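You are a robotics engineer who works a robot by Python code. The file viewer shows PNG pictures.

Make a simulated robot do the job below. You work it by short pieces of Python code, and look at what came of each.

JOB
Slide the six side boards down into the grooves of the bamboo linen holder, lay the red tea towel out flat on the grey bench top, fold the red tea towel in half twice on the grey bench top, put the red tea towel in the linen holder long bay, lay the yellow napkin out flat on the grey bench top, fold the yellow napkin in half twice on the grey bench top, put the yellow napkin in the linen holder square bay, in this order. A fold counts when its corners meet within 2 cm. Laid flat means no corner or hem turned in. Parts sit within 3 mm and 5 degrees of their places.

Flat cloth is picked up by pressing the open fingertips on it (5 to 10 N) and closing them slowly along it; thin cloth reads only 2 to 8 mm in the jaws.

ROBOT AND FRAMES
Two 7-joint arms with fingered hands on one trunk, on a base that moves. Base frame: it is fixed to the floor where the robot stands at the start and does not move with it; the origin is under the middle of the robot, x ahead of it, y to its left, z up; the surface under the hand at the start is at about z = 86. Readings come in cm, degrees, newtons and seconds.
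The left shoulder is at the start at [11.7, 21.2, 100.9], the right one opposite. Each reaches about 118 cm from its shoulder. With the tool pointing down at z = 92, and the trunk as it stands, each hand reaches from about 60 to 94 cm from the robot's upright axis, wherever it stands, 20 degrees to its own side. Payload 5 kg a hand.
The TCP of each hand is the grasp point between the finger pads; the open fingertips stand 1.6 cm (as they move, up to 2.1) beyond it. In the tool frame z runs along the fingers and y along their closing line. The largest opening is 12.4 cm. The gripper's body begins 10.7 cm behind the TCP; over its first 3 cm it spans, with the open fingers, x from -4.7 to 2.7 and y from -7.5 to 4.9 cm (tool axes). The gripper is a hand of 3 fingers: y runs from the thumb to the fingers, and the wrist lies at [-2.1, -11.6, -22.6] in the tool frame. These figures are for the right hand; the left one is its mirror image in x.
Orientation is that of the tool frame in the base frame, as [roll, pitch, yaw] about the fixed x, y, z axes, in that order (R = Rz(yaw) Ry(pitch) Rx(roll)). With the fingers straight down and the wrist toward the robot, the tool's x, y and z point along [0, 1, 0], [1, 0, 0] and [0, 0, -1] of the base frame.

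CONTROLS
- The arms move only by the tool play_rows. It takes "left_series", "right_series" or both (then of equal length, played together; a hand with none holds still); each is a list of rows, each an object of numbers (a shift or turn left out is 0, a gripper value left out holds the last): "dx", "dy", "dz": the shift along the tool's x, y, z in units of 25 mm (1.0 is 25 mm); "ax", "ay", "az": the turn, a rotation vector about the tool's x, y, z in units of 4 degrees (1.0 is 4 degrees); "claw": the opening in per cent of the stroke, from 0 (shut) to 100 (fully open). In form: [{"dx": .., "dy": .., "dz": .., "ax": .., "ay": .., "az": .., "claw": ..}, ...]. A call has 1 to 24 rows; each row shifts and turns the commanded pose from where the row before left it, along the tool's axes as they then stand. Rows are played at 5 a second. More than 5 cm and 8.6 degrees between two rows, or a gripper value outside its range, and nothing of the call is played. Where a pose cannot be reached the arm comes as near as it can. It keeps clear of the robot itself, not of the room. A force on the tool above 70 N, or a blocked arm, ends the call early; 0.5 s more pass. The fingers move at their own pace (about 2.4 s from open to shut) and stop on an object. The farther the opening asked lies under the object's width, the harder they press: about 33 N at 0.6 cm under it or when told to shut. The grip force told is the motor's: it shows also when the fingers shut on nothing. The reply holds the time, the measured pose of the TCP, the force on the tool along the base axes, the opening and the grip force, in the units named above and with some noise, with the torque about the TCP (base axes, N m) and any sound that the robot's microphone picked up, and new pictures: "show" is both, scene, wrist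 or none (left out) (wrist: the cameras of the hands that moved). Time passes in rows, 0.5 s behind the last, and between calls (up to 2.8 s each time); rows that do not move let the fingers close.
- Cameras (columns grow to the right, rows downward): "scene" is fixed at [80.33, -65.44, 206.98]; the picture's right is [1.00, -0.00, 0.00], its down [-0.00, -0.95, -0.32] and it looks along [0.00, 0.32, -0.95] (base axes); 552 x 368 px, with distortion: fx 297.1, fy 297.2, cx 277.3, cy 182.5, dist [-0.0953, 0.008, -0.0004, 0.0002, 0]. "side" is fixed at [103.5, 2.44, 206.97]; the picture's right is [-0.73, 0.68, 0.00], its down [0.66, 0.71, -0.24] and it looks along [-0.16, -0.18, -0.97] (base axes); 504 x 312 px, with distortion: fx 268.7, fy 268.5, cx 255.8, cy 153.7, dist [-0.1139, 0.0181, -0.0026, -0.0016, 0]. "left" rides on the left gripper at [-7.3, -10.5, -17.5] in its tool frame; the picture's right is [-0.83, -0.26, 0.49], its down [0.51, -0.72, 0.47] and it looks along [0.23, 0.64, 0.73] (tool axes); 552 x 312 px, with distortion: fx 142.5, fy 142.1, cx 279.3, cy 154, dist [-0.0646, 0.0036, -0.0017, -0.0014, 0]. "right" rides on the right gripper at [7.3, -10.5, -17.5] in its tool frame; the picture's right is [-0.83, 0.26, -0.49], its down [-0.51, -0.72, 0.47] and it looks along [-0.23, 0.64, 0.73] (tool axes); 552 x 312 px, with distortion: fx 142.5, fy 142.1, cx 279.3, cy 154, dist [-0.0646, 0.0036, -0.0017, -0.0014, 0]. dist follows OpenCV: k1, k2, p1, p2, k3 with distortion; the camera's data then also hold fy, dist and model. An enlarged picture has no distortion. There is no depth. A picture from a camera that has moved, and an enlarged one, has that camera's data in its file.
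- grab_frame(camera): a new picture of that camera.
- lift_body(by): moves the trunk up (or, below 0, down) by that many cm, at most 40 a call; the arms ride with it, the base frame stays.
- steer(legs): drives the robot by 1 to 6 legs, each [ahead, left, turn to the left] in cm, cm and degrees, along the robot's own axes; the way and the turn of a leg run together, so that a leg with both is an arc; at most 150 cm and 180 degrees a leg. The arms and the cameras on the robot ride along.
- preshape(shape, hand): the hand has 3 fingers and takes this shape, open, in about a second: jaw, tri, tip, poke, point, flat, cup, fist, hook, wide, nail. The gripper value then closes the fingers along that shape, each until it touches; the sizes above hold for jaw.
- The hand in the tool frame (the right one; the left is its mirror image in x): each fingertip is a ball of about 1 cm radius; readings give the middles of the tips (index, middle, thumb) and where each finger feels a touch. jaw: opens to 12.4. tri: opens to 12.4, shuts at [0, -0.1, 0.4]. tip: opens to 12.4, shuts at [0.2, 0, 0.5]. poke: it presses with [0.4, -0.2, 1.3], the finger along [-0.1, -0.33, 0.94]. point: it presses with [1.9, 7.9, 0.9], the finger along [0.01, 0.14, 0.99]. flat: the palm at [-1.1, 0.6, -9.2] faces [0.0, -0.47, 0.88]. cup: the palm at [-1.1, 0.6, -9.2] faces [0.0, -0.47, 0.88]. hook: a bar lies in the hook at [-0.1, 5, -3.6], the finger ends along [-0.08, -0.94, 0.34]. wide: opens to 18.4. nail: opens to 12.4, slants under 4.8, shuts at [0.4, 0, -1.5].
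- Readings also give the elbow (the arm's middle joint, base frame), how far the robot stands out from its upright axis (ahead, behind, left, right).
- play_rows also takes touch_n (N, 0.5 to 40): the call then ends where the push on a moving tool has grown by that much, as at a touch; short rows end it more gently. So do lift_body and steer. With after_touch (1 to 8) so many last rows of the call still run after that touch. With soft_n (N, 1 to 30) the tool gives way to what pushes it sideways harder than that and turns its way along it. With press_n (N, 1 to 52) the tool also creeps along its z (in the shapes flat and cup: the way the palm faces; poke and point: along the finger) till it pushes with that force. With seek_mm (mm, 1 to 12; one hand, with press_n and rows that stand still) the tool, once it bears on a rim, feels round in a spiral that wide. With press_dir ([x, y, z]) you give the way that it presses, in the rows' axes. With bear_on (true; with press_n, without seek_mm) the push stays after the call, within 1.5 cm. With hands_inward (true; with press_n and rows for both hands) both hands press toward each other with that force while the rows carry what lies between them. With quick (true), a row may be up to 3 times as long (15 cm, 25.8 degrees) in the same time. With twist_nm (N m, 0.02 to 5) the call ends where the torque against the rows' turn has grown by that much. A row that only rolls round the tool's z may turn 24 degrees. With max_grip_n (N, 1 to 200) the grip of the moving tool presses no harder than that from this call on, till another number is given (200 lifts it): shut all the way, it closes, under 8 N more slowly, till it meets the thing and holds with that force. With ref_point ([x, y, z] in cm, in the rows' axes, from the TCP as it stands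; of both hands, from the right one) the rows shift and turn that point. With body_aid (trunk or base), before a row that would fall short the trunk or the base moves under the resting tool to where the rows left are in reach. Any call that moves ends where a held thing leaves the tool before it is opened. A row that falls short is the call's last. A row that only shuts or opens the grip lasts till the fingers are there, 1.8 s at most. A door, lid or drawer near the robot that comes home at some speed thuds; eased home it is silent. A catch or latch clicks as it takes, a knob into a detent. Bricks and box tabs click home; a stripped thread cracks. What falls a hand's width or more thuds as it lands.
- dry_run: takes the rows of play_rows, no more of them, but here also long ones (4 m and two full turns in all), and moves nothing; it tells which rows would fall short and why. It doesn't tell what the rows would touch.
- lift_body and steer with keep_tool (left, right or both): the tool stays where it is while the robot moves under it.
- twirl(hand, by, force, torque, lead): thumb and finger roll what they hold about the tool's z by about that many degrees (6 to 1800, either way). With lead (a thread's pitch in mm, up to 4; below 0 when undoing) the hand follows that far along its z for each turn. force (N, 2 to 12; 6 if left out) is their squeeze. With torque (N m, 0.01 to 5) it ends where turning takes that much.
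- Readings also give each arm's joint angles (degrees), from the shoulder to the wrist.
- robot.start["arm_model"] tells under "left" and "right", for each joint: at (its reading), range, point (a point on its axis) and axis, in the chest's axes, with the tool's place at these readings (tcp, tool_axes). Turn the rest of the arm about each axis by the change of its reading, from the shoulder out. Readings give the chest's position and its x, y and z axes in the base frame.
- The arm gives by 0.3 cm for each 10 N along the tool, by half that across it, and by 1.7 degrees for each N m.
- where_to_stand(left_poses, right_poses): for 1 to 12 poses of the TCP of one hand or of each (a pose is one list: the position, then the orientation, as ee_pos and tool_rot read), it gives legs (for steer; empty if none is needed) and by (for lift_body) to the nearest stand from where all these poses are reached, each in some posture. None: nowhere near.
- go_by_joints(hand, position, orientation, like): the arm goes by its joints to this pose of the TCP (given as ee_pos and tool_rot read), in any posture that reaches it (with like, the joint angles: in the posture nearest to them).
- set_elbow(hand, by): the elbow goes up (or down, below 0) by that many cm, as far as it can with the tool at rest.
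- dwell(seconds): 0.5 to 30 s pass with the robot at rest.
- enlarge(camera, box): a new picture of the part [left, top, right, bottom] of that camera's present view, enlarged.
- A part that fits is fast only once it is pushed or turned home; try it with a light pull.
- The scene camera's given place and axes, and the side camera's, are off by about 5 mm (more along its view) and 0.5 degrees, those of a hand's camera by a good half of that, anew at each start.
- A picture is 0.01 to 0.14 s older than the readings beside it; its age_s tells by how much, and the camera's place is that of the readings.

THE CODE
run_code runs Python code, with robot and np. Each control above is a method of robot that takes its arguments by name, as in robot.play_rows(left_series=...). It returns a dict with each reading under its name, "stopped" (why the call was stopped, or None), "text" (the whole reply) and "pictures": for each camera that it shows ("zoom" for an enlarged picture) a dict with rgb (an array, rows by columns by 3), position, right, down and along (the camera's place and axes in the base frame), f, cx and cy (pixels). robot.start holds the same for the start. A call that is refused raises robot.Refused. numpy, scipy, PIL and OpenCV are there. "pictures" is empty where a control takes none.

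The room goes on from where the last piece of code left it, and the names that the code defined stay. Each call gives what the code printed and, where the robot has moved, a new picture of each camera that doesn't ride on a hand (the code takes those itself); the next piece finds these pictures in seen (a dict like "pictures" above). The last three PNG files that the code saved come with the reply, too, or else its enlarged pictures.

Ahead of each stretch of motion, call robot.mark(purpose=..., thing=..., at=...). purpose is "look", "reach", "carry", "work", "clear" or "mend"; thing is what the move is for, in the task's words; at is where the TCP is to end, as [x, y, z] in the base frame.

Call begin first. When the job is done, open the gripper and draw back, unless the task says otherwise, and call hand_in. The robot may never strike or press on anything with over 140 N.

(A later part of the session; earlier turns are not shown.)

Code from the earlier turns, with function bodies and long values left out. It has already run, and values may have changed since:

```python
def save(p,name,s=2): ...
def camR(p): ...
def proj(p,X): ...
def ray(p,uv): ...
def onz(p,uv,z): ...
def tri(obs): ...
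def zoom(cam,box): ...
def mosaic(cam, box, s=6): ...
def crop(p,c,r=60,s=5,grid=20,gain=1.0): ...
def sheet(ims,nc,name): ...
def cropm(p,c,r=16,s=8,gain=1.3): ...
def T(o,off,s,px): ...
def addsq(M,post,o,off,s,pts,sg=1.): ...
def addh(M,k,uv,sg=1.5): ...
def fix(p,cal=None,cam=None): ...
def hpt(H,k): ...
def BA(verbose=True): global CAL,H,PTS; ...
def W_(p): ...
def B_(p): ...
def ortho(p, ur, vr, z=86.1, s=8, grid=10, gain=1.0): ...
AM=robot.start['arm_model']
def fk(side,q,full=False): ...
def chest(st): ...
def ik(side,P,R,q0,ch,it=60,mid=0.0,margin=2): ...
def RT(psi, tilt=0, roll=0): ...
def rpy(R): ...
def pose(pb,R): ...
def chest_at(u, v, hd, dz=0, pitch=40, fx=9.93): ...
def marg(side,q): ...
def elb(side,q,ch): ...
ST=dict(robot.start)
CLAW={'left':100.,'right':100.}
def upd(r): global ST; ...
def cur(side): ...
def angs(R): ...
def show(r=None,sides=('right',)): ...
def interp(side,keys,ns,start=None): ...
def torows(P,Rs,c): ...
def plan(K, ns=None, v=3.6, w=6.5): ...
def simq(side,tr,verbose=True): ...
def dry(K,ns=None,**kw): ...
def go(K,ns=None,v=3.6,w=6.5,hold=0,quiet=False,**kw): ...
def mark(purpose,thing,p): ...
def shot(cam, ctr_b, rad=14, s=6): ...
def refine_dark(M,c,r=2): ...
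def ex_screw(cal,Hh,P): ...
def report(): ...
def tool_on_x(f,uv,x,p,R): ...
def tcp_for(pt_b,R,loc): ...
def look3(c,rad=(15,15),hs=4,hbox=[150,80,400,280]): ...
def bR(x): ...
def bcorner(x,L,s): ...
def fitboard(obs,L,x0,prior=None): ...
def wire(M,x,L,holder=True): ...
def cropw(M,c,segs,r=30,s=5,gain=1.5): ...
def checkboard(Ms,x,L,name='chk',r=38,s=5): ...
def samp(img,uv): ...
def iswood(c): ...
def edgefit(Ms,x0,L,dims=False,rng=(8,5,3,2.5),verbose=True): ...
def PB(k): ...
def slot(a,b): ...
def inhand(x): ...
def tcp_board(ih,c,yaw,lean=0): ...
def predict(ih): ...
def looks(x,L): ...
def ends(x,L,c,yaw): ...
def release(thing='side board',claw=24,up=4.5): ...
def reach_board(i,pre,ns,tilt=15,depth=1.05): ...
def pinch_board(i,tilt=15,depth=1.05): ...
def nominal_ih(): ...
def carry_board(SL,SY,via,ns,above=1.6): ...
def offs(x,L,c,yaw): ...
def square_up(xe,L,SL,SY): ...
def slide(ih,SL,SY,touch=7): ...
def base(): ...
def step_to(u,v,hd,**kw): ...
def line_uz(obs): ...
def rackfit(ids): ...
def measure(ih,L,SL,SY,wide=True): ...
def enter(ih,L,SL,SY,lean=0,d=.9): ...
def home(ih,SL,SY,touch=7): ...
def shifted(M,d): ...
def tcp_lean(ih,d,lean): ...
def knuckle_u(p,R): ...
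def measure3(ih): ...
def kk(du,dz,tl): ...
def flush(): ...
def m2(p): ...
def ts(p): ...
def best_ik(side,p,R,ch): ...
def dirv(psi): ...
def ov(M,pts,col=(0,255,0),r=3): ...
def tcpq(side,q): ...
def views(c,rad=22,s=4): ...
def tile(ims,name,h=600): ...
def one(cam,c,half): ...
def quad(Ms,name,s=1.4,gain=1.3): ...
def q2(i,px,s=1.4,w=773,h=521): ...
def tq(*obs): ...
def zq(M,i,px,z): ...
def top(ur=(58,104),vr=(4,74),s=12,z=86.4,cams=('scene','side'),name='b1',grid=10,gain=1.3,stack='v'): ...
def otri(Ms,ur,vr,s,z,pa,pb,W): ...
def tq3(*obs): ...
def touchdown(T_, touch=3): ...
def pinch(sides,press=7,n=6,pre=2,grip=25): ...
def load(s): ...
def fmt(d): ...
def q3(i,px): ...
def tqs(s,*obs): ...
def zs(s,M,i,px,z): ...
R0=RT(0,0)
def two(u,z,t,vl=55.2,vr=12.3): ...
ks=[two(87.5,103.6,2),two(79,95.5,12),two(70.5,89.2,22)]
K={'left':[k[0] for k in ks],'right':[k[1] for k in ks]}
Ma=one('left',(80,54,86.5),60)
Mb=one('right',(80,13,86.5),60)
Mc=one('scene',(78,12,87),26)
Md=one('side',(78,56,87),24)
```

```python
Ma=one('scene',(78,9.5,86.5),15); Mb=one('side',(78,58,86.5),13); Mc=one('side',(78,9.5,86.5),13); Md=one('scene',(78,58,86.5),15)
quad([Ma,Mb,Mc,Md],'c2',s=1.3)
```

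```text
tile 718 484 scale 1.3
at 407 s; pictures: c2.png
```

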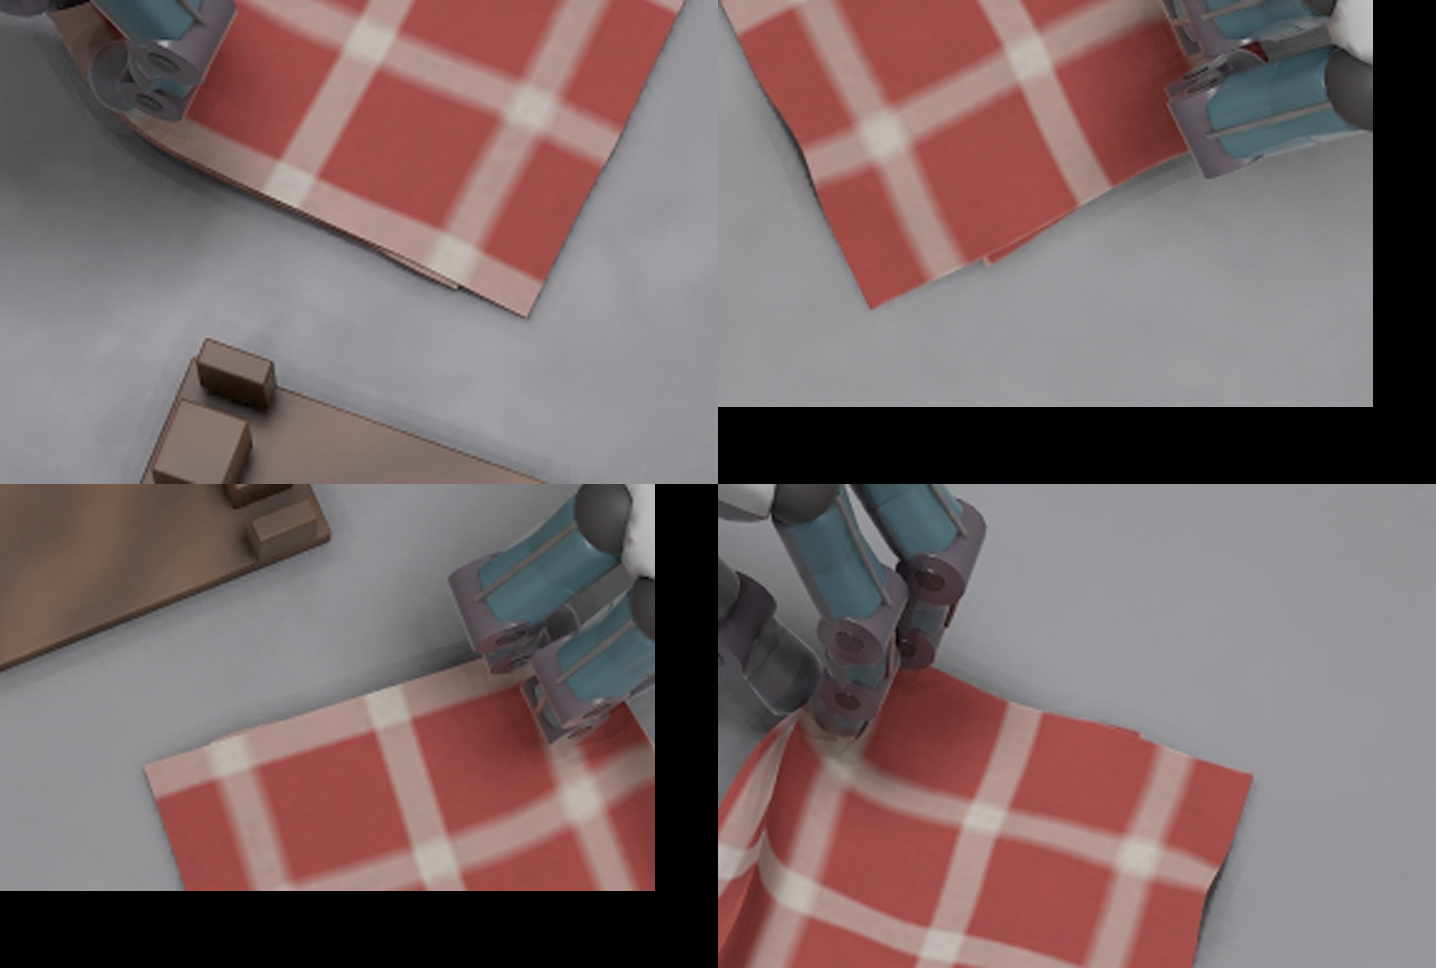

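```python
mark('mend','red tea towel',(84,12.3,107))
ks=[two(73,94,20),two(80,102,16),two(84,107.5,12)]
K={'left':[k[0] for k in ks],'right':[k[1] for k in ks]}
r=go(K,ns=[4,5,5],hold=8)
Ma=one('left',(84,57,95),40); Mb=one('right',(84,10,95),40); Mc=one('scene',(84,10,96),26); Md=one('scene',(84,57,96),22)
Me=one('right',(84,57,96),30); Mf=one('left',(84,10,96),30)
quad([Ma,Mb,Mc,Md],'c2',s=1.2); quad([Me,Mf,one('side',(84,10,96),22),one('side',(84,57,96),22)],'c3',s=1.2)
```

```text
| left joints allow a turn about the tool's z of: [200.0, -130.0]
  | right joints allow a turn about the tool's z of: [30.0, -240.0]
left t 411.7 p [ 84.04  55.1  107.45] psi/tilt/roll [ 0.04 12.4  -0.2 ] F [ 0.52  0.31 -0.4 ] T [-0.03  0.02  0.  ] w 1.21 gf 15.4
   tips [[-0.83, 1.09, 0.34], [1.47, 1.22, 0.28], [-0.04, -0.81, 0.09]] q [73.6, 44.1, -39.2, 108.3, 41.7, -74.9, 32.3] elbow [ 33.31  77.55 108.16]
right t 411.7 p [ 83.91  12.2  107.82] psi/tilt/roll [-0.1 12.4  0. ] F [-0.38 -0.68  0.  ] T [-0.02  0.    0.03] w 0.88 gf 15.1
   tips [[0.9, 1.34, 0.42], [-1.47, 1.13, 0.32], [0.12, -0.45, 0.13]] q [67.0, 41.1, -35.0, 123.3, 23.5, -98.8, 53.2] elbow [ 52.38 -24.44 104.22]
tile 663 447 scale 1.2
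tile 663 447 scale 1.2
at 412 s; pictures: scene, side, c2.png, c3.png
```

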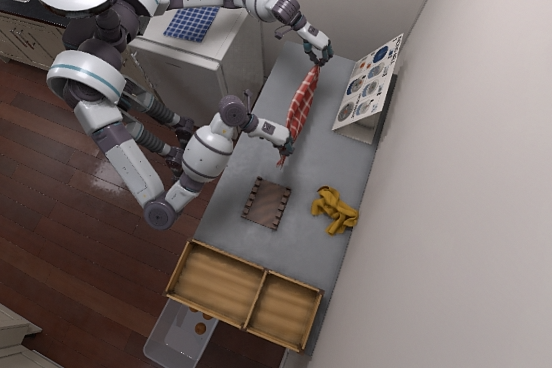

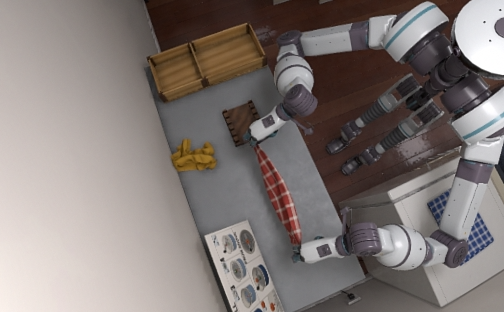

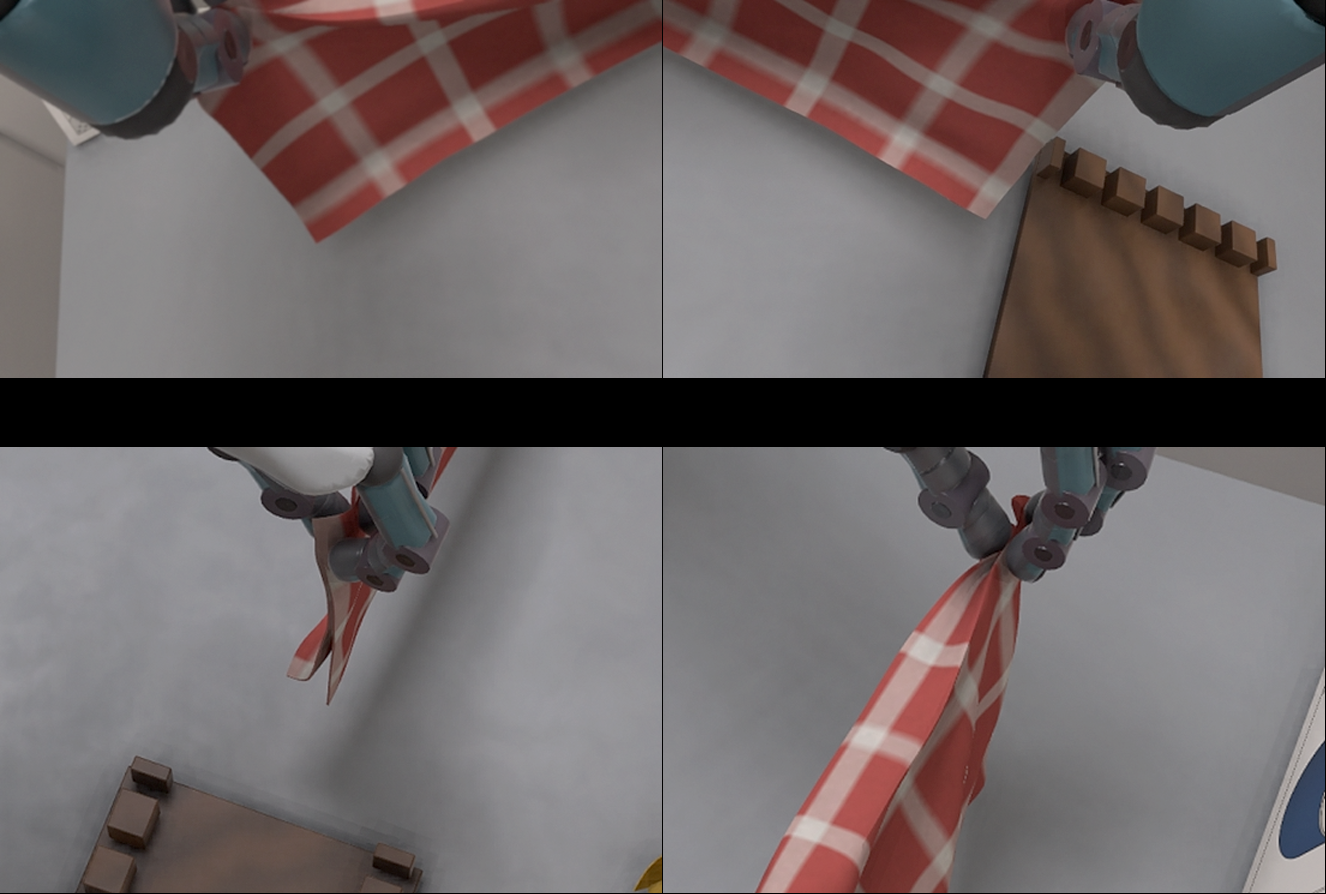

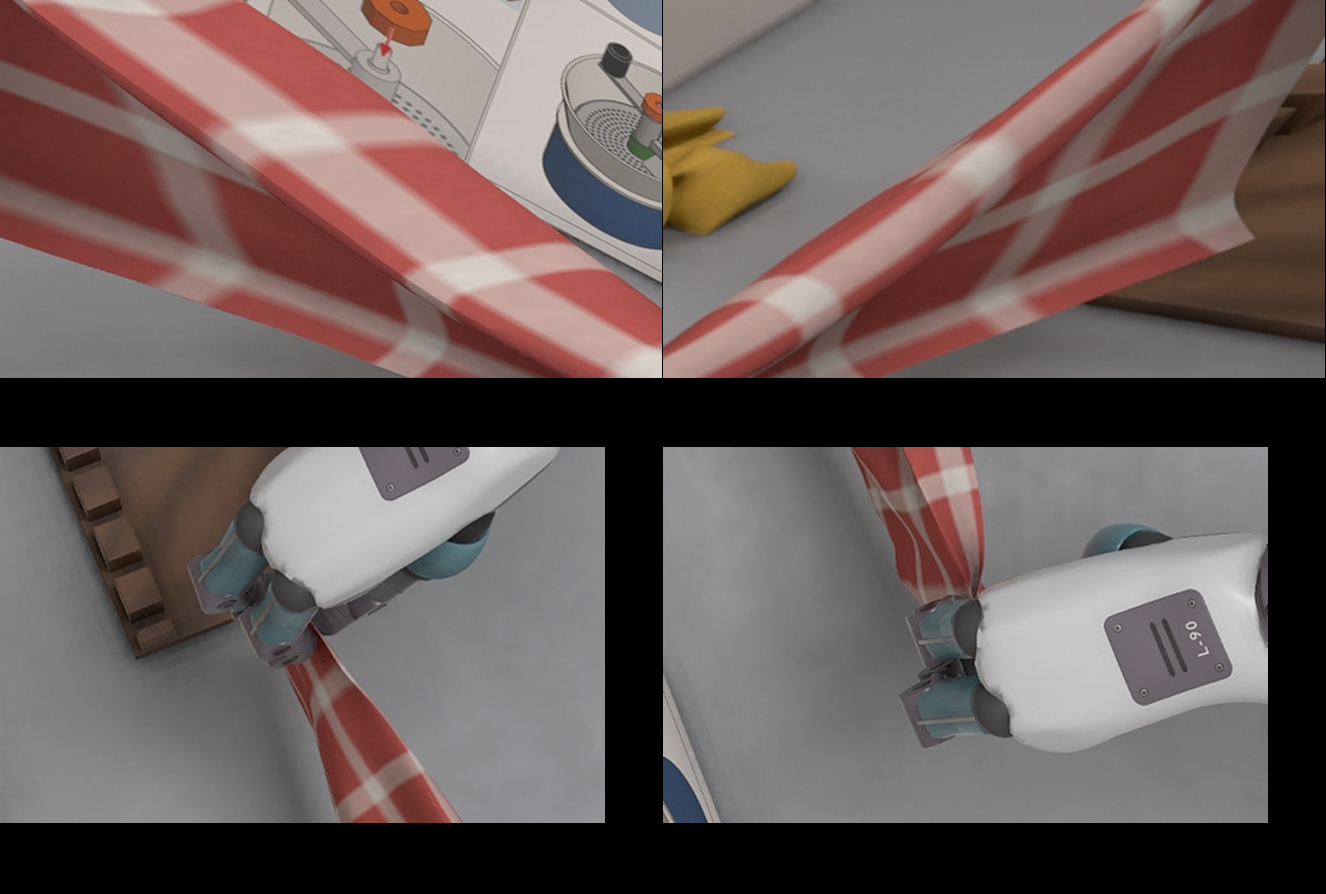

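```python
s_=1.2
print('A',tqs(s_,(Mb,1,(985,217)),(Mc,2,(290,677)),(Mf,1,(1253,238))))
print('Ax',tqs(s_,(Mb,1,(990,195)),(Mf,1,(1213,218))))
def onplane(M,i,px,ax,val,s=1.2):
    a=zs(s,M,i,px,80.); b=zs(s,M,i,px,100.); t=(val-a[ax])/(b[ax]-a[ax]); return (a+t*(b-a)).round(2)
for v in (9,9.5,10): print('B',onplane(Mc,2,(328,703),1,v))
for v in (57.5,58,58.5): print('D',onplane(Ma,0,(317,243),1,v),'C',onplane(Md,3,(975,803),1,v),onplane(Md,3,(985,785),1,v))
```

```text
A (array([82.56,  9.68, 93.85]), array([0.15, 0.1 , 0.13]))
Ax (array([83.14, 10.28, 95.  ]), array([0.13, 0.13]))
B [84.84  9.   93.89]
B [84.67  9.5  92.51]
B [84.5  10.   91.12]
D [80.49 57.5  96.45] C [84.64 57.5  85.74] [84.95 57.5  87.33]
D [81.02 58.   95.11] C [84.56 58.   85.06] [84.88 58.   86.66]
D [81.56 58.5  93.77] C [84.48 58.5  84.38] [84.8  58.5  85.99]
at 412 s; pictures: none, as the robot has not moved
```

```python
ks=[two(95.3,104.3,22)]
K={'left':[k[0] for k in ks],'right':[k[1] for k in ks]}
mark('work','red tea towel',(68.5,12.3,89.2))
r=go(K,ns=[9],hold=2,quiet=True)
ks=[two(92,102.3,24),two(85,100.6,25),two(78,98.9,25),two(73,95,25),two(68.5,89.3,22)]
K={'left':[k[0] for k in ks],'right':[k[1] for k in ks]}
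r=go(K,ns=[4,4,4,5,6],hold=1)
Ms=top((56,104),(0,68),s=10,stack='h',name='c1')
Ma=one('scene',(77,9.5,86.5),15); Mb=one('side',(77,58,86.5),13); Mc=one('side',(77,9.5,86.5),13); Md=one('scene',(77,58,86.5),15)
quad([Ma,Mb,Mc,Md],'c2',s=1.2)
```

```text
| left joints allow a turn about the tool's z of: [260.0, -130.0]
  | right joints allow a turn about the tool's z of: [110.0, -310.0]
left t 419.2 p [68.63 55.   89.1 ] psi/tilt/roll [ 0.18 22.2  -0.22] F [ 0.88 -1.16  1.  ] T [ 0.   -0.01 -0.02] w 1.21 gf 14.8
   tips [[-0.83, 1.09, 0.34], [1.47, 1.22, 0.28], [-0.04, -0.81, 0.09]] q [36.2, 56.8, -33.1, 126.1, 13.8, -51.1, 49.3] elbow [ 11.98  80.99 102.73]
right t 419.2 p [68.6  12.07 89.21] psi/tilt/roll [ 0.2 22.   0. ] F [-0.24  0.34 -1.  ] T [-0.02 -0.02  0.  ] w 0.59 gf 14.9
   tips [[0.9, 1.3, 0.54], [-1.6, 1.02, 0.29], [-0.01, -0.56, 0.12]] q [37.4, 47.5, -45.5, 138.1, -11.4, -86.4, 69.6] elbow [ 36.49 -31.4   96.92]
tile 663 447 scale 1.2
at 420 s; pictures: scene, side, c1.png, c2.png
```

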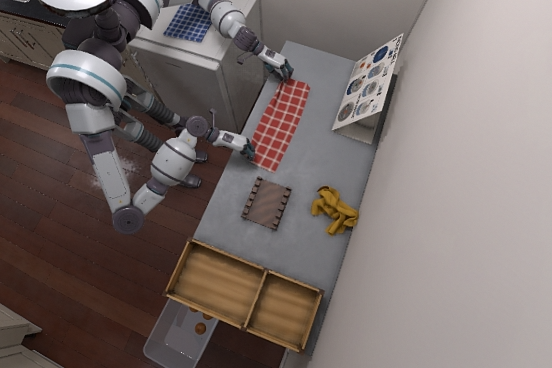

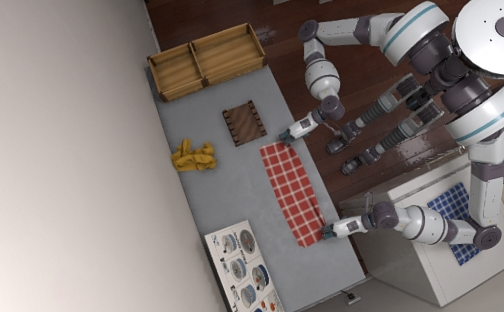

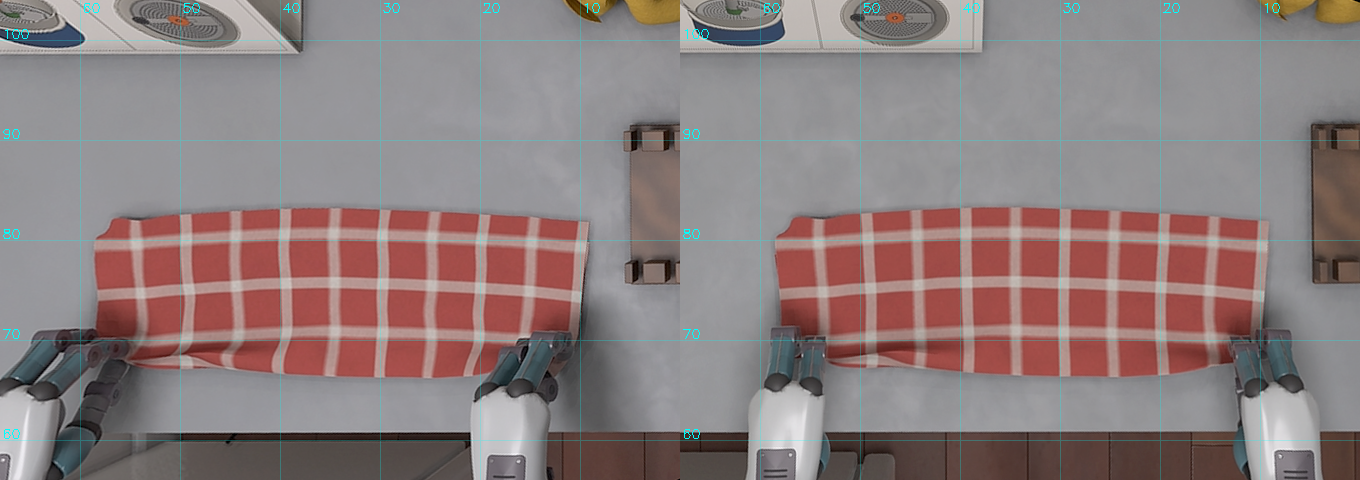

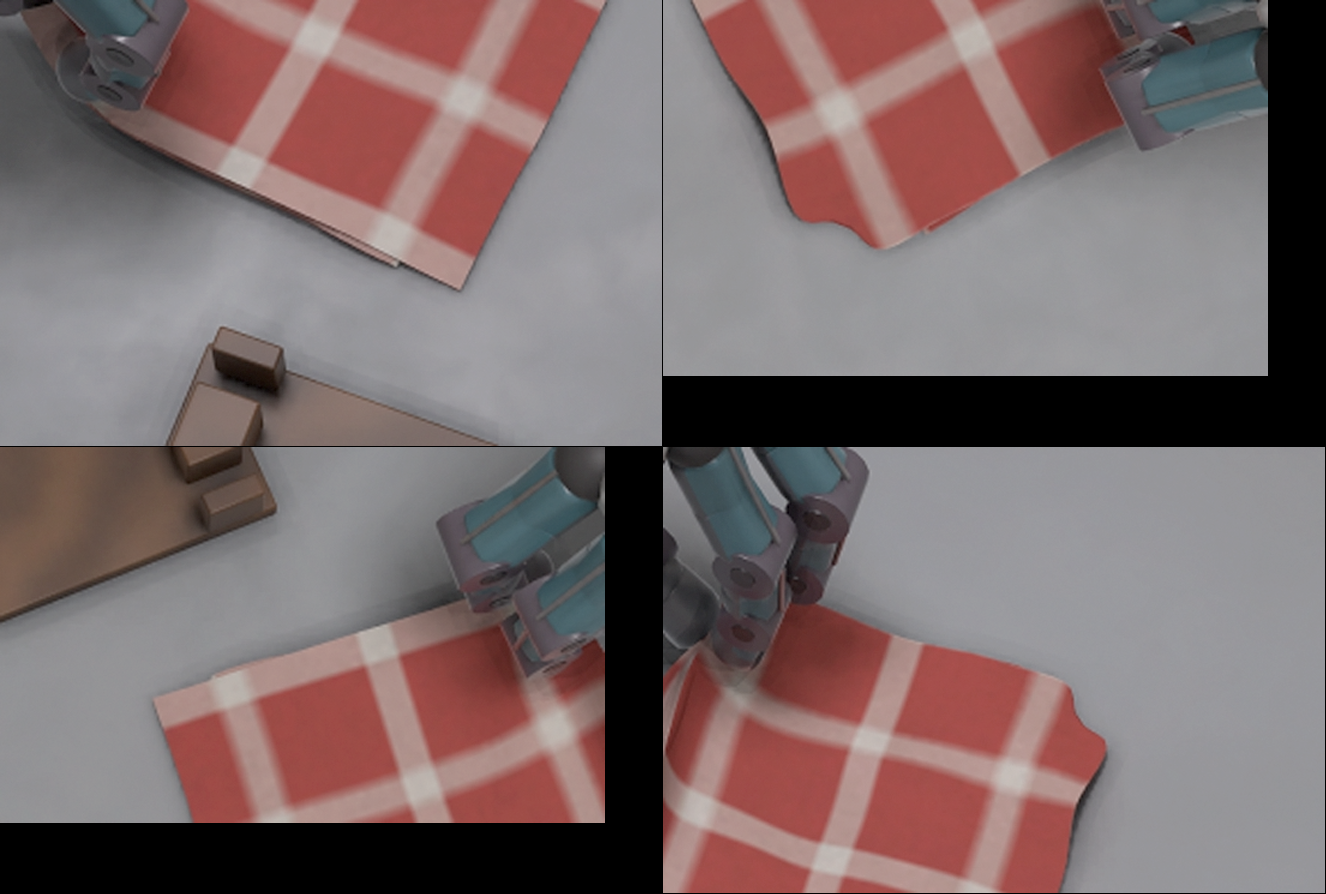

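```python
def chk(b,poses,dz=27.55):
    ch=chest_at(*b,dz,22.5,4.1)
    for s,p,R in poses:
        q,e=ik(s,W_(p),R,np.array(ST[s+'_joint angles'],float),ch,mid=.05,it=60)
        print(s,p,np.round(angs(R)),'err %.2f marg %.0f'%(e,marg(s,q).min()),q.round(0),np.round(elb(s,q,ch)))
print(base())
for b in [(0,20,4),(-3,20,4)]:
    print(b)
    chk(b,[(s,(u,v,z),RT(0,t)) for s,v in (('left',55),('right',12.1)) for u,z,t in [(66,106,5),(56,105,-5),(56,96,-5),(70,96,-8),(83,88.6,-15)]])
```

```text
[ 8.83 18.94 11.5 ]
(0, 20, 4)
left (66, 55, 106) [-0.  5. -0.] err 0.00 marg 21 [ 64.  61. -33. 123.  49. -80.  41.] [ 20.  84. 112.]
left (56, 55, 105) [-0. -5.  0.] err 0.00 marg 13 [ 60.  68. -31. 131.  59. -86.  45.] [ 16.  86. 115.]
left (56, 55, 96) [-0. -5.  0.] err 0.00 marg 14 [ 50.  68. -33. 130.  50. -78.  46.] [ 13.  86. 113.]
left (70, 55, 96) [-0. -8.  0.] err 0.00 marg 32 [ 67.  53. -41. 108.  51. -83.  35.] [ 25.  80. 109.]
left (83, 55, 88.6) [  0. -15.  -0.] err 0.00 marg 36 [ 77.  38. -48.  77.  50. -79.  23.] [ 36.  71. 108.]
right (66, 12.1, 106) [-0.  5. -0.] err 0.00 marg 8 [  68.   36.  -40.  129.   29. -107.   55.] [ 40. -24. 103.]
right (56, 12.1, 105) [-0. -5.  0.] err 0.00 marg 5 [  77.   44.  -51.  137.   47. -110.   73.] [ 40. -30. 110.]
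right (56, 12.1, 96) [-0. -5.  0.] err 0.00 marg 6 [  57.   38.  -42.  136.   29. -109.   61.] [ 33. -27.  98.]
right (70, 12.1, 96) [-0. -8.  0.] err 0.00 marg 14 [  66.   34.  -42.  114.   34. -101.   52.] [ 39. -23. 101.]
right (83, 12.1, 88.6) [  0. -15.  -0.] err 0.00 marg 25 [ 73.  26. -45.  85.  36. -90.  40.] [ 44. -17. 103.]
(-3, 20, 4)
left (66, 55, 106) [-0.  5. -0.] err 0.00 marg 26 [ 67.  58. -35. 118.  48. -80.  39.] [ 20.  82. 111.]
left (56, 55, 105) [-0. -5.  0.] err 0.00 marg 17 [ 63.  65. -33. 127.  58. -87.  43.] [ 15.  85. 114.]
left (56, 55, 96) [-0. -5.  0.] err 0.00 marg 18 [ 54.  64. -35. 126.  50. -79.  44.] [ 13.  85. 111.]
left (70, 55, 96) [-0. -8.  0.] err 0.00 marg 33 [ 70.  50. -42. 103.  51. -82.  33.] [ 25.  79. 109.]
left (83, 55, 88.6) [  0. -15.  -0.] err 0.00 marg 37 [ 79.  35. -49.  70.  50. -78.  20.] [ 35.  69. 109.]
right (66, 12.1, 106) [-0.  5. -0.] err 0.00 marg 11 [  69.   35.  -40.  125.   29. -104.   53.] [ 38. -24. 103.]
right (56, 12.1, 105) [-0. -5.  0.] err 0.00 marg 5 [  75.   42.  -48.  133.   45. -110.   68.] [ 38. -28. 108.]
right (56, 12.1, 96) [-0. -5.  0.] err 0.00 marg 8 [  58.   38.  -42.  132.   30. -107.   59.] [ 31. -26.  99.]
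right (70, 12.1, 96) [-0. -8.  0.] err 0.00 marg 16 [ 68.  33. -43. 110.  34. -99.  50.] [ 37. -22. 102.]
right (83, 12.1, 88.6) [  0. -15.  -0.] err 0.00 marg 27 [ 75.  24. -45.  79.  36. -88.  38.] [ 43. -15. 104.]
at 420 s; pictures: none, as the robot has not moved
```

```python
mark('mend','red tea towel',(61,12.2,106.5))
ks=[two(70,94,17,55,12.1),two(73.5,101.5,8,55,12.1),two(75,106.5,3,55,12.1)]
K={'left':[k[0] for k in ks],'right':[k[1] for k in ks]}
r=go(K,ns=[4,4,4],quiet=True)
r=step_to(-5,19,11.5); show(r,('left','right'))
pl,_=cur('left'); pr,_=cur('right')
Ma=one('left',pl+[0,2,-12],50); Mb=one('right',pr+[0,-2,-12],50); Mc=one('scene',pr+[0,-2,-11],26); Md=one('side',pl+[0,2,-11],22)
quad([Ma,Mb,Mc,Md],'c2',s=1.2)
```

```text
leg [-13.5   2.8   0. ] base [-4.74 19.42 11.6 ]
left t 425.0 p [ 61.24  55.3  106.47] psi/tilt/roll [0.19 3.   0.1 ] F [ 0.47  0.72 -1.1 ] T [0.02 0.04 0.01] w 1.2 gf 14.5
   tips [[-0.83, 1.09, 0.34], [1.47, 1.22, 0.28], [-0.04, -0.81, 0.09]] q [70.6, 48.7, -36.6, 116.9, 48.5, -85.5, 34.8] elbow [ 15.95  80.16 108.95]
right t 425.0 p [ 61.24  12.26 106.63] psi/tilt/roll [ 0.11  3.   -0.1 ] F [ 0.26 -0.11  0.2 ] T [ 0.    0.02 -0.01] w 0.48 gf 14.9
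   tips [[0.9, 1.3, 0.54], [-1.56, 1.08, 0.28], [-0.01, -0.56, 0.12]] q [65.3, 41.9, -33.9, 131.2, 32.2, -109.9, 58.2] elbow [ 37.94 -24.89 103.79]
tile 663 447 scale 1.2
at 425 s; pictures: scene, side, c2.png
```

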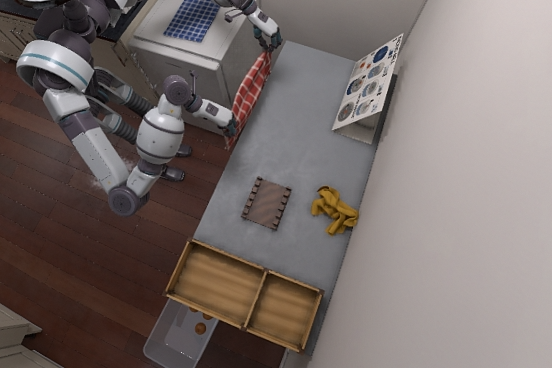

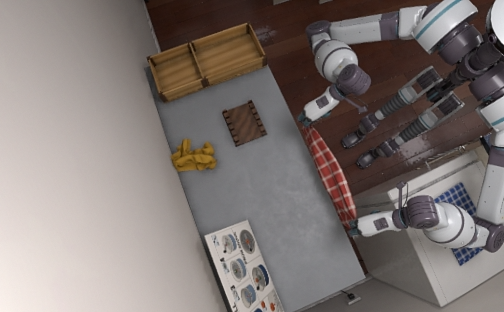

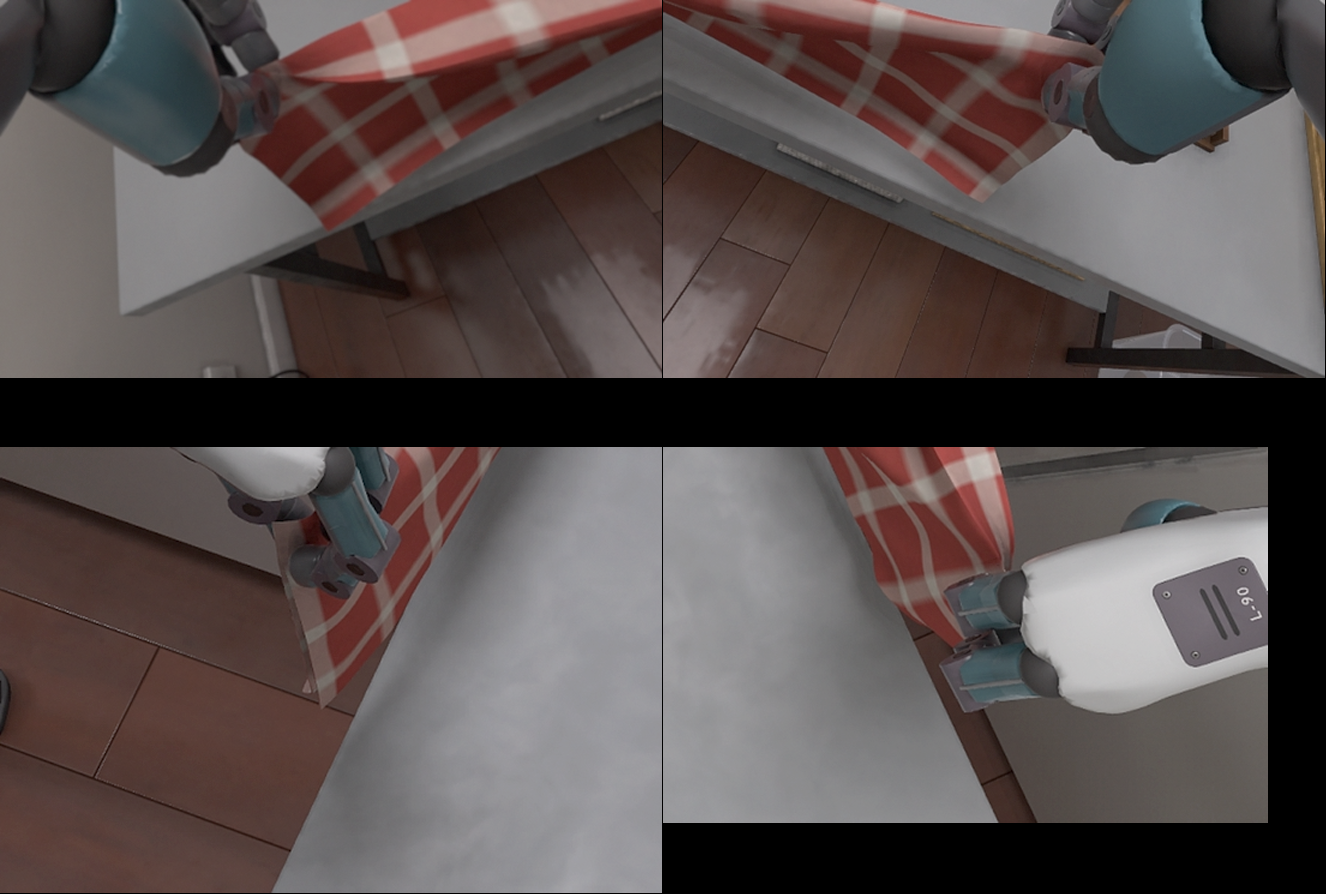

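```python
print(AM['right']['range'])
ks=[two(57.3,104.5,4,55.2,12.2),two(56.8,96.5,3,55.2,12.2)]
K={'left':[k[0] for k in ks],'right':[k[1] for k in ks]}
r=go(K,ns=[5,6],hold=3)
pl,_=cur('left'); pr,_=cur('right')
Ma=one('left',pl+[0,2,-12],40); Mb=one('right',pr+[0,-2,-12],40); Mc=one('scene',pr+[0,-2,-10],20); Md=one('side',pl+[0,2,-10],16)
quad([Ma,Mb,Mc,Md],'c2',s=1.2)
```

```text
[[-66.0, 170.0], [-23.0, 147.0], [-147.0, 147.0], [2.0, 144.0], [-164.0, 164.0], [-115.0, 115.0], [-172.0, 172.0]]
  | left joints allow a turn about the tool's z of: [210.0, -120.0]
  | right joints allow a turn about the tool's z of: [20.0, -260.0]
left t 431.1 p [56.76 55.09 96.66] psi/tilt/roll [0.19 3.   0.2 ] F [-0.62 -0.88 -0.1 ] T [-0.01 -0.   -0.02] w 1.2 gf 15.0
   tips [[-0.83, 1.09, 0.34], [1.47, 1.22, 0.28], [-0.04, -0.81, 0.09]] q [58.1, 53.0, -36.9, 121.7, 42.0, -77.0, 37.7] elbow [  9.03  81.   105.82]
right t 431.1 p [56.72 12.16 96.5 ] psi/tilt/roll [-0.09  3.2  -0.1 ] F [-0.09 -0.04 -0.3 ] T [ 0.03 -0.02  0.05] w 0.48 gf 14.5
   tips [[0.9, 1.3, 0.54], [-1.56, 1.08, 0.28], [-0.01, -0.56, 0.12]] q [55.6, 47.1, -41.2, 135.4, 24.3, -101.2, 65.1] elbow [ 31.97 -29.14 101.42]
tile 663 447 scale 1.2
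at 431 s; pictures: scene, side, c2.png
```

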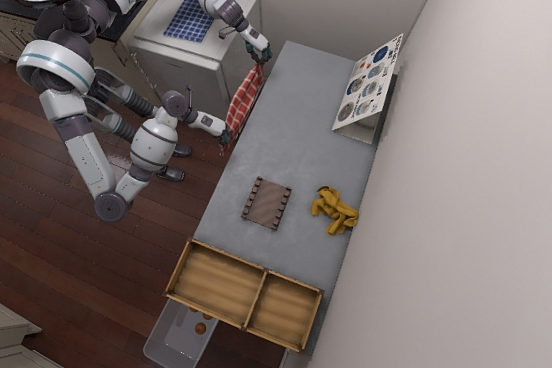

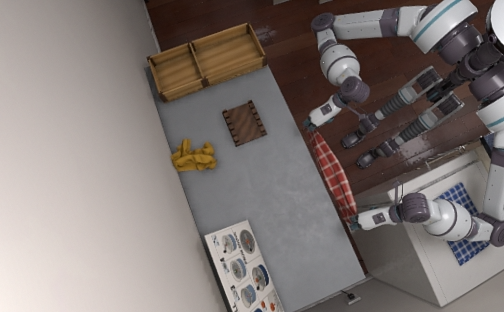

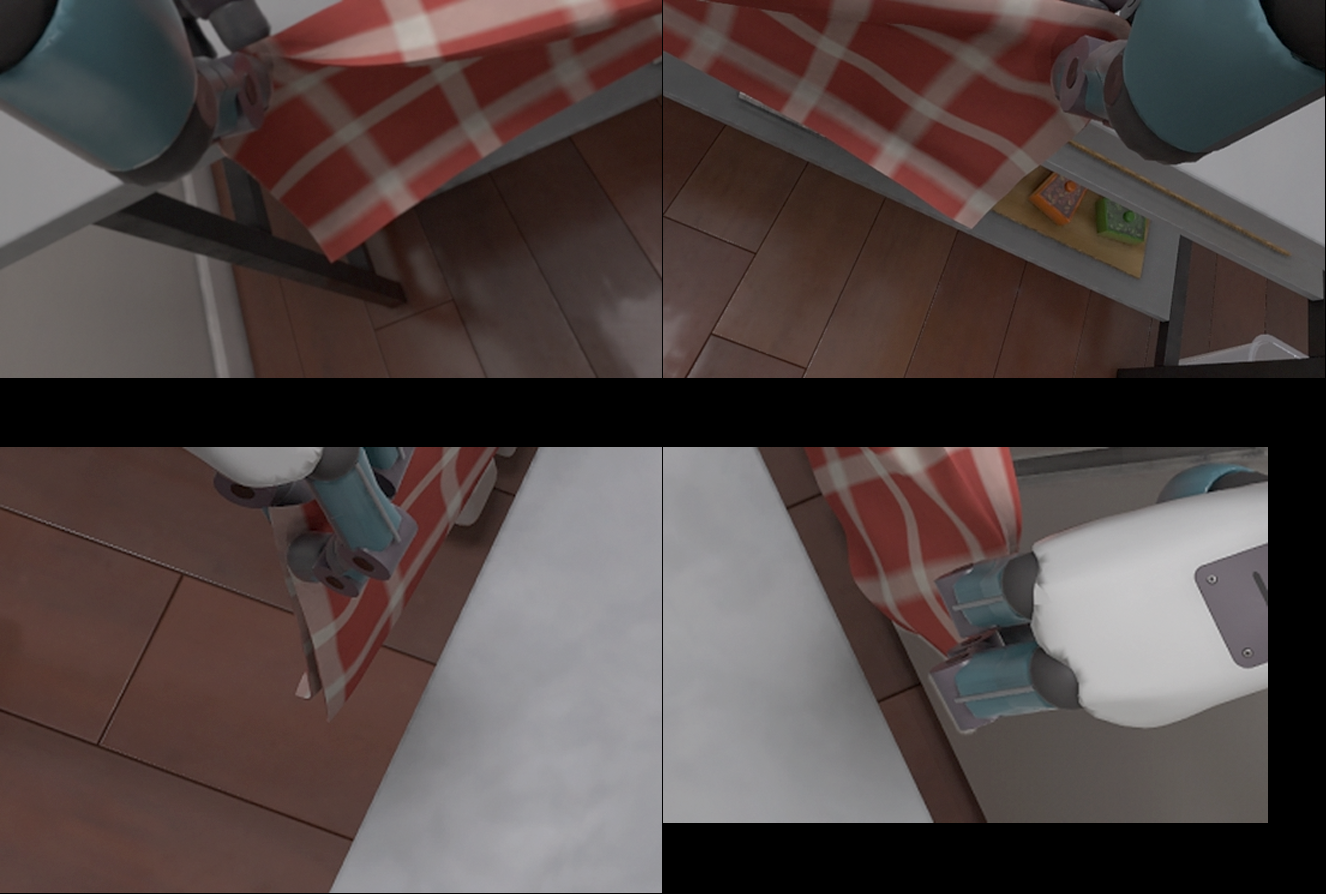

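```python
mark('work','red tea towel',(83,12.2,89))
ks=[two(63,96.3,0,55.2,12.2),two(70,94.8,-6,55.2,12.2),two(77,91.5,-12,55.2,12.2),two(83,89,-15,55.2,12.2)]
K={'left':[k[0] for k in ks],'right':[k[1] for k in ks]}
r=go(K,ns=[6,5,5,6],hold=1)
Ms=top((56,104),(0,68),s=10,stack='h',name='c1')
Ma=one('right',(73,10,86.5),42); Mb=one('left',(73,57,86.5),42); Mc=one('scene',(75,9.5,86.5),16); Md=one('scene',(75,58,86.5),15)
quad([Ma,Mb,Mc,Md],'c2',s=1.2)
```

```text
| left joints allow a turn about the tool's z of: [50.0, -90.0]
  | right joints allow a turn about the tool's z of: [110.0, -110.0]
left t 436.2 p [82.96 55.15 88.93] psi/tilt/roll [ -0.33 -14.7   -0.52] F [-0.4   1.03 -0.1 ] T [ 0.01 -0.02  0.01] w 0.67 gf 15.1
   tips [[-0.83, 1.17, 0.37], [1.58, 1.11, 0.46], [-0.15, -0.82, 0.15]] q [83.8, 21.3, -47.6, 57.9, 46.8, -77.0, 11.7] elbow [ 33.79  63.67 108.97]
right t 436.2 p [82.97 12.39 89.07] psi/tilt/roll [  0.15 -15.1    0.21] F [0.65 0.25 0.3 ] T [ 0.01 -0.04  0.02] w 0.48 gf 14.8
   tips [[0.9, 1.3, 0.54], [-1.56, 1.08, 0.28], [-0.01, -0.56, 0.12]] q [73.6, 31.6, -42.6, 80.3, 38.6, -87.9, 39.7] elbow [ 43.25 -16.28 104.86]
tile 663 447 scale 1.2
at 436 s; pictures: scene, side, c1.png, c2.png
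```

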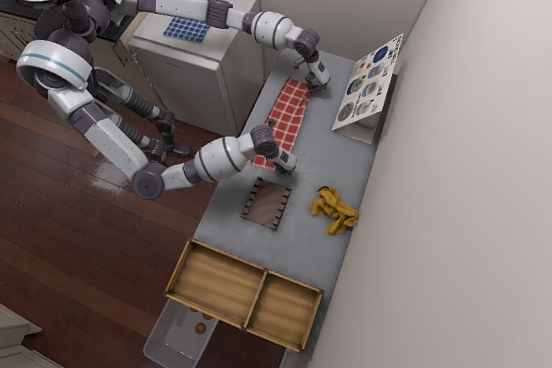

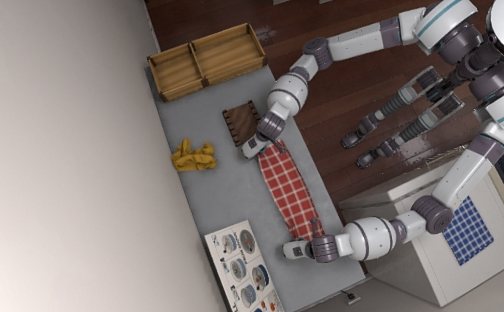

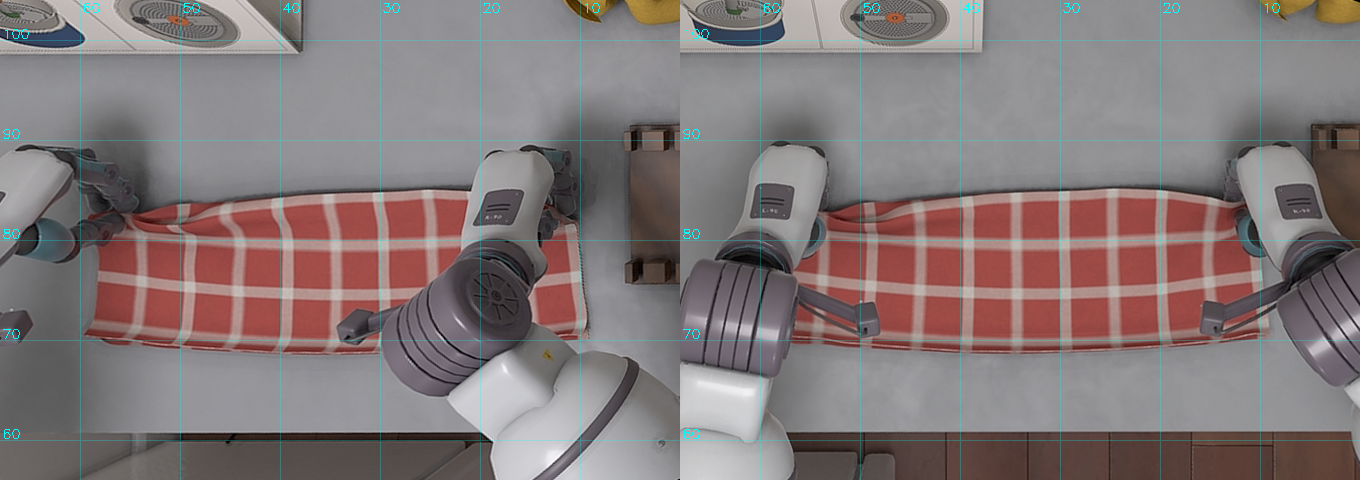

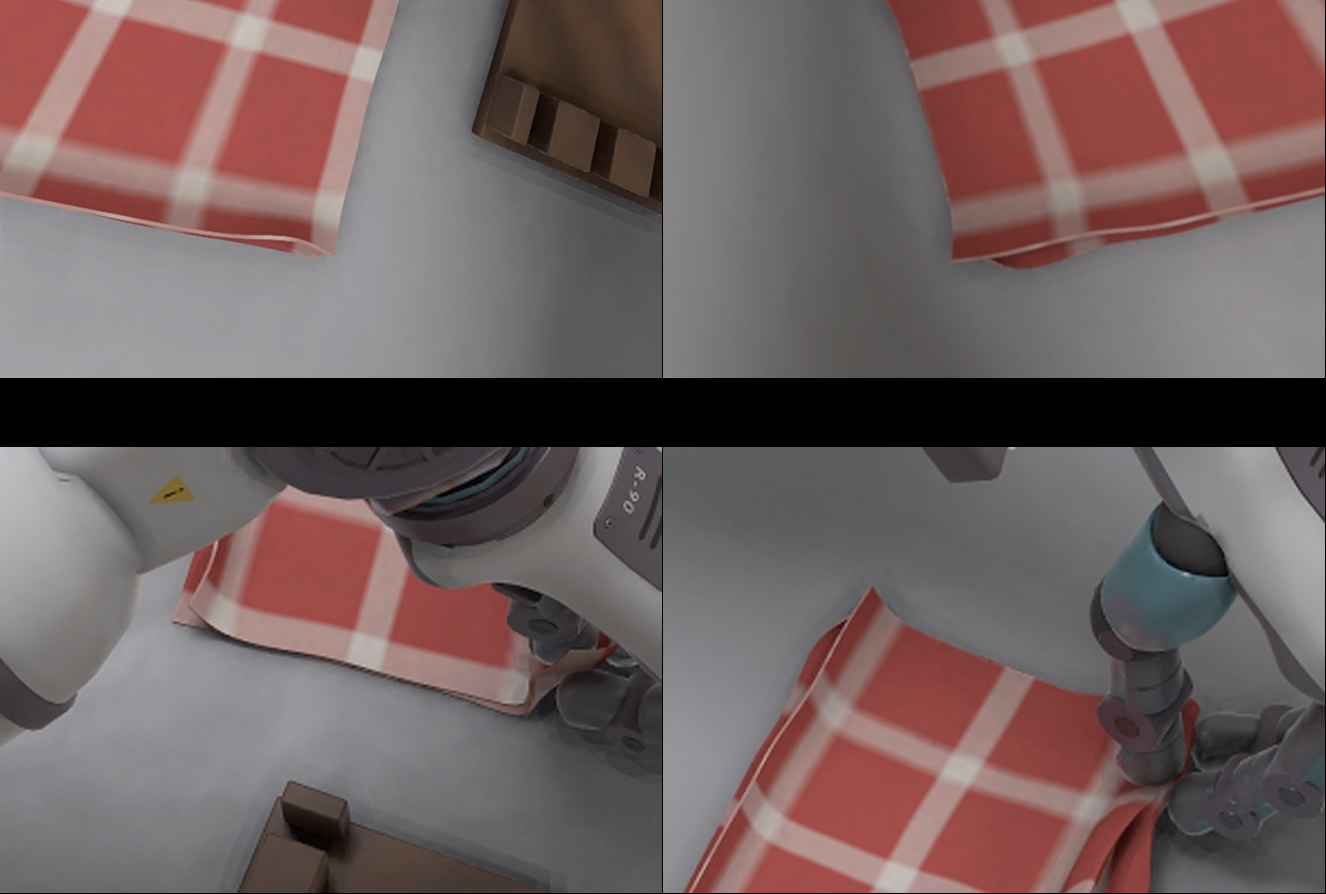

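```python
mark('clear','red tea towel',(84.5,12.3,94))
pl,Rl=cur('left'); pr,Rr=cur('right')
rows=[{'claw':18.},{'claw':34.,'dz':-0.06},{'claw':48.,'dz':-0.06},{'dx':0.},{'dx':0.}]
r=upd(robot.play_rows(left_series=rows,right_series=rows,max_grip_n=15)); CLAW['left']=CLAW['right']=48.; show(r,('left','right'))
pl,Rl=cur('left'); pr,Rr=cur('right')
r=go({'left':[(pl+[0.8,0,3.5],RT(0,-11),None)],'right':[(pr+[0.8,0,3.5],RT(0,-11),None)]},ns=[4],hold=1)
Ms=top((56,104),(0,68),s=10,stack='h',name='c1')
Ma=one('right',(80,12,86.5),60); Mb=one('left',(80,55,86.5),60); Mc=one('scene',(78,10,86.5),20); Md=one('scene',(77,57,86.5),18)
quad([Ma,Mb,Mc,Md],'c2',s=1.2)
```

```text
| left joints allow a turn about the tool's z of: [50.0, -90.0]
  | right joints allow a turn about the tool's z of: [110.0, -110.0]
left t 438.4 p [83.01 55.13 89.24] psi/tilt/roll [ -0.33 -14.7   -0.52] F [ 0.86 -0.84 -0.3 ] T [ 0.02 -0.    0.  ] w 5.66 gf 0.1
   tips [[-0.77, 3.9, 0.63], [1.61, 3.84, 0.44], [0.03, -3.99, 0.4]] q [84.0, 21.3, -47.6, 57.8, 46.8, -77.2, 11.6] elbow [ 34.03  63.97 109.38]
right t 438.4 p [82.9  12.27 89.32] psi/tilt/roll [  0.15 -15.1    0.21] F [0.24 0.2  0.2 ] T [ 0.   -0.01 -0.03] w 5.81 gf 0.1
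   tips [[0.75, 3.87, 0.51], [-1.57, 3.94, 0.55], [0.03, -3.98, 0.39]] q [73.8, 31.6, -42.5, 80.4, 38.7, -88.2, 39.6] elbow [ 43.28 -15.91 104.63]
  | left joints allow a turn about the tool's z of: [60.0, -90.0]
  | right joints allow a turn about the tool's z of: [120.0, -120.0]
left t 439.5 p [83.82 55.2  92.85] psi/tilt/roll [  0.28 -11.1    0.41] F [ 0.31 -0.52  0.1 ] T [ 0.04  0.05 -0.03] w 5.67 gf 0.0
   tips [[-0.77, 3.9, 0.63], [1.61, 3.84, 0.44], [0.03, -3.99, 0.4]] q [84.6, 22.4, -46.9, 61.6, 45.3, -77.2, 13.6] elbow [ 33.74  64.51 109.77]
right t 439.5 p [83.8  12.23 92.62] psi/tilt/roll [ -0.02 -11.    -0.1 ] F [ 0.2  -0.24  0.  ] T [0.03 0.   0.  ] w 5.82 gf 0.1
   tips [[0.75, 3.87, 0.51], [-1.57, 3.94, 0.55], [0.03, -3.98, 0.39]] q [74.7, 32.4, -42.0, 83.5, 36.8, -88.5, 40.6] elbow [ 43.49 -16.88 105.5 ]
tile 663 447 scale 1.2
at 440 s; pictures: scene, side, c1.png, c2.png
```

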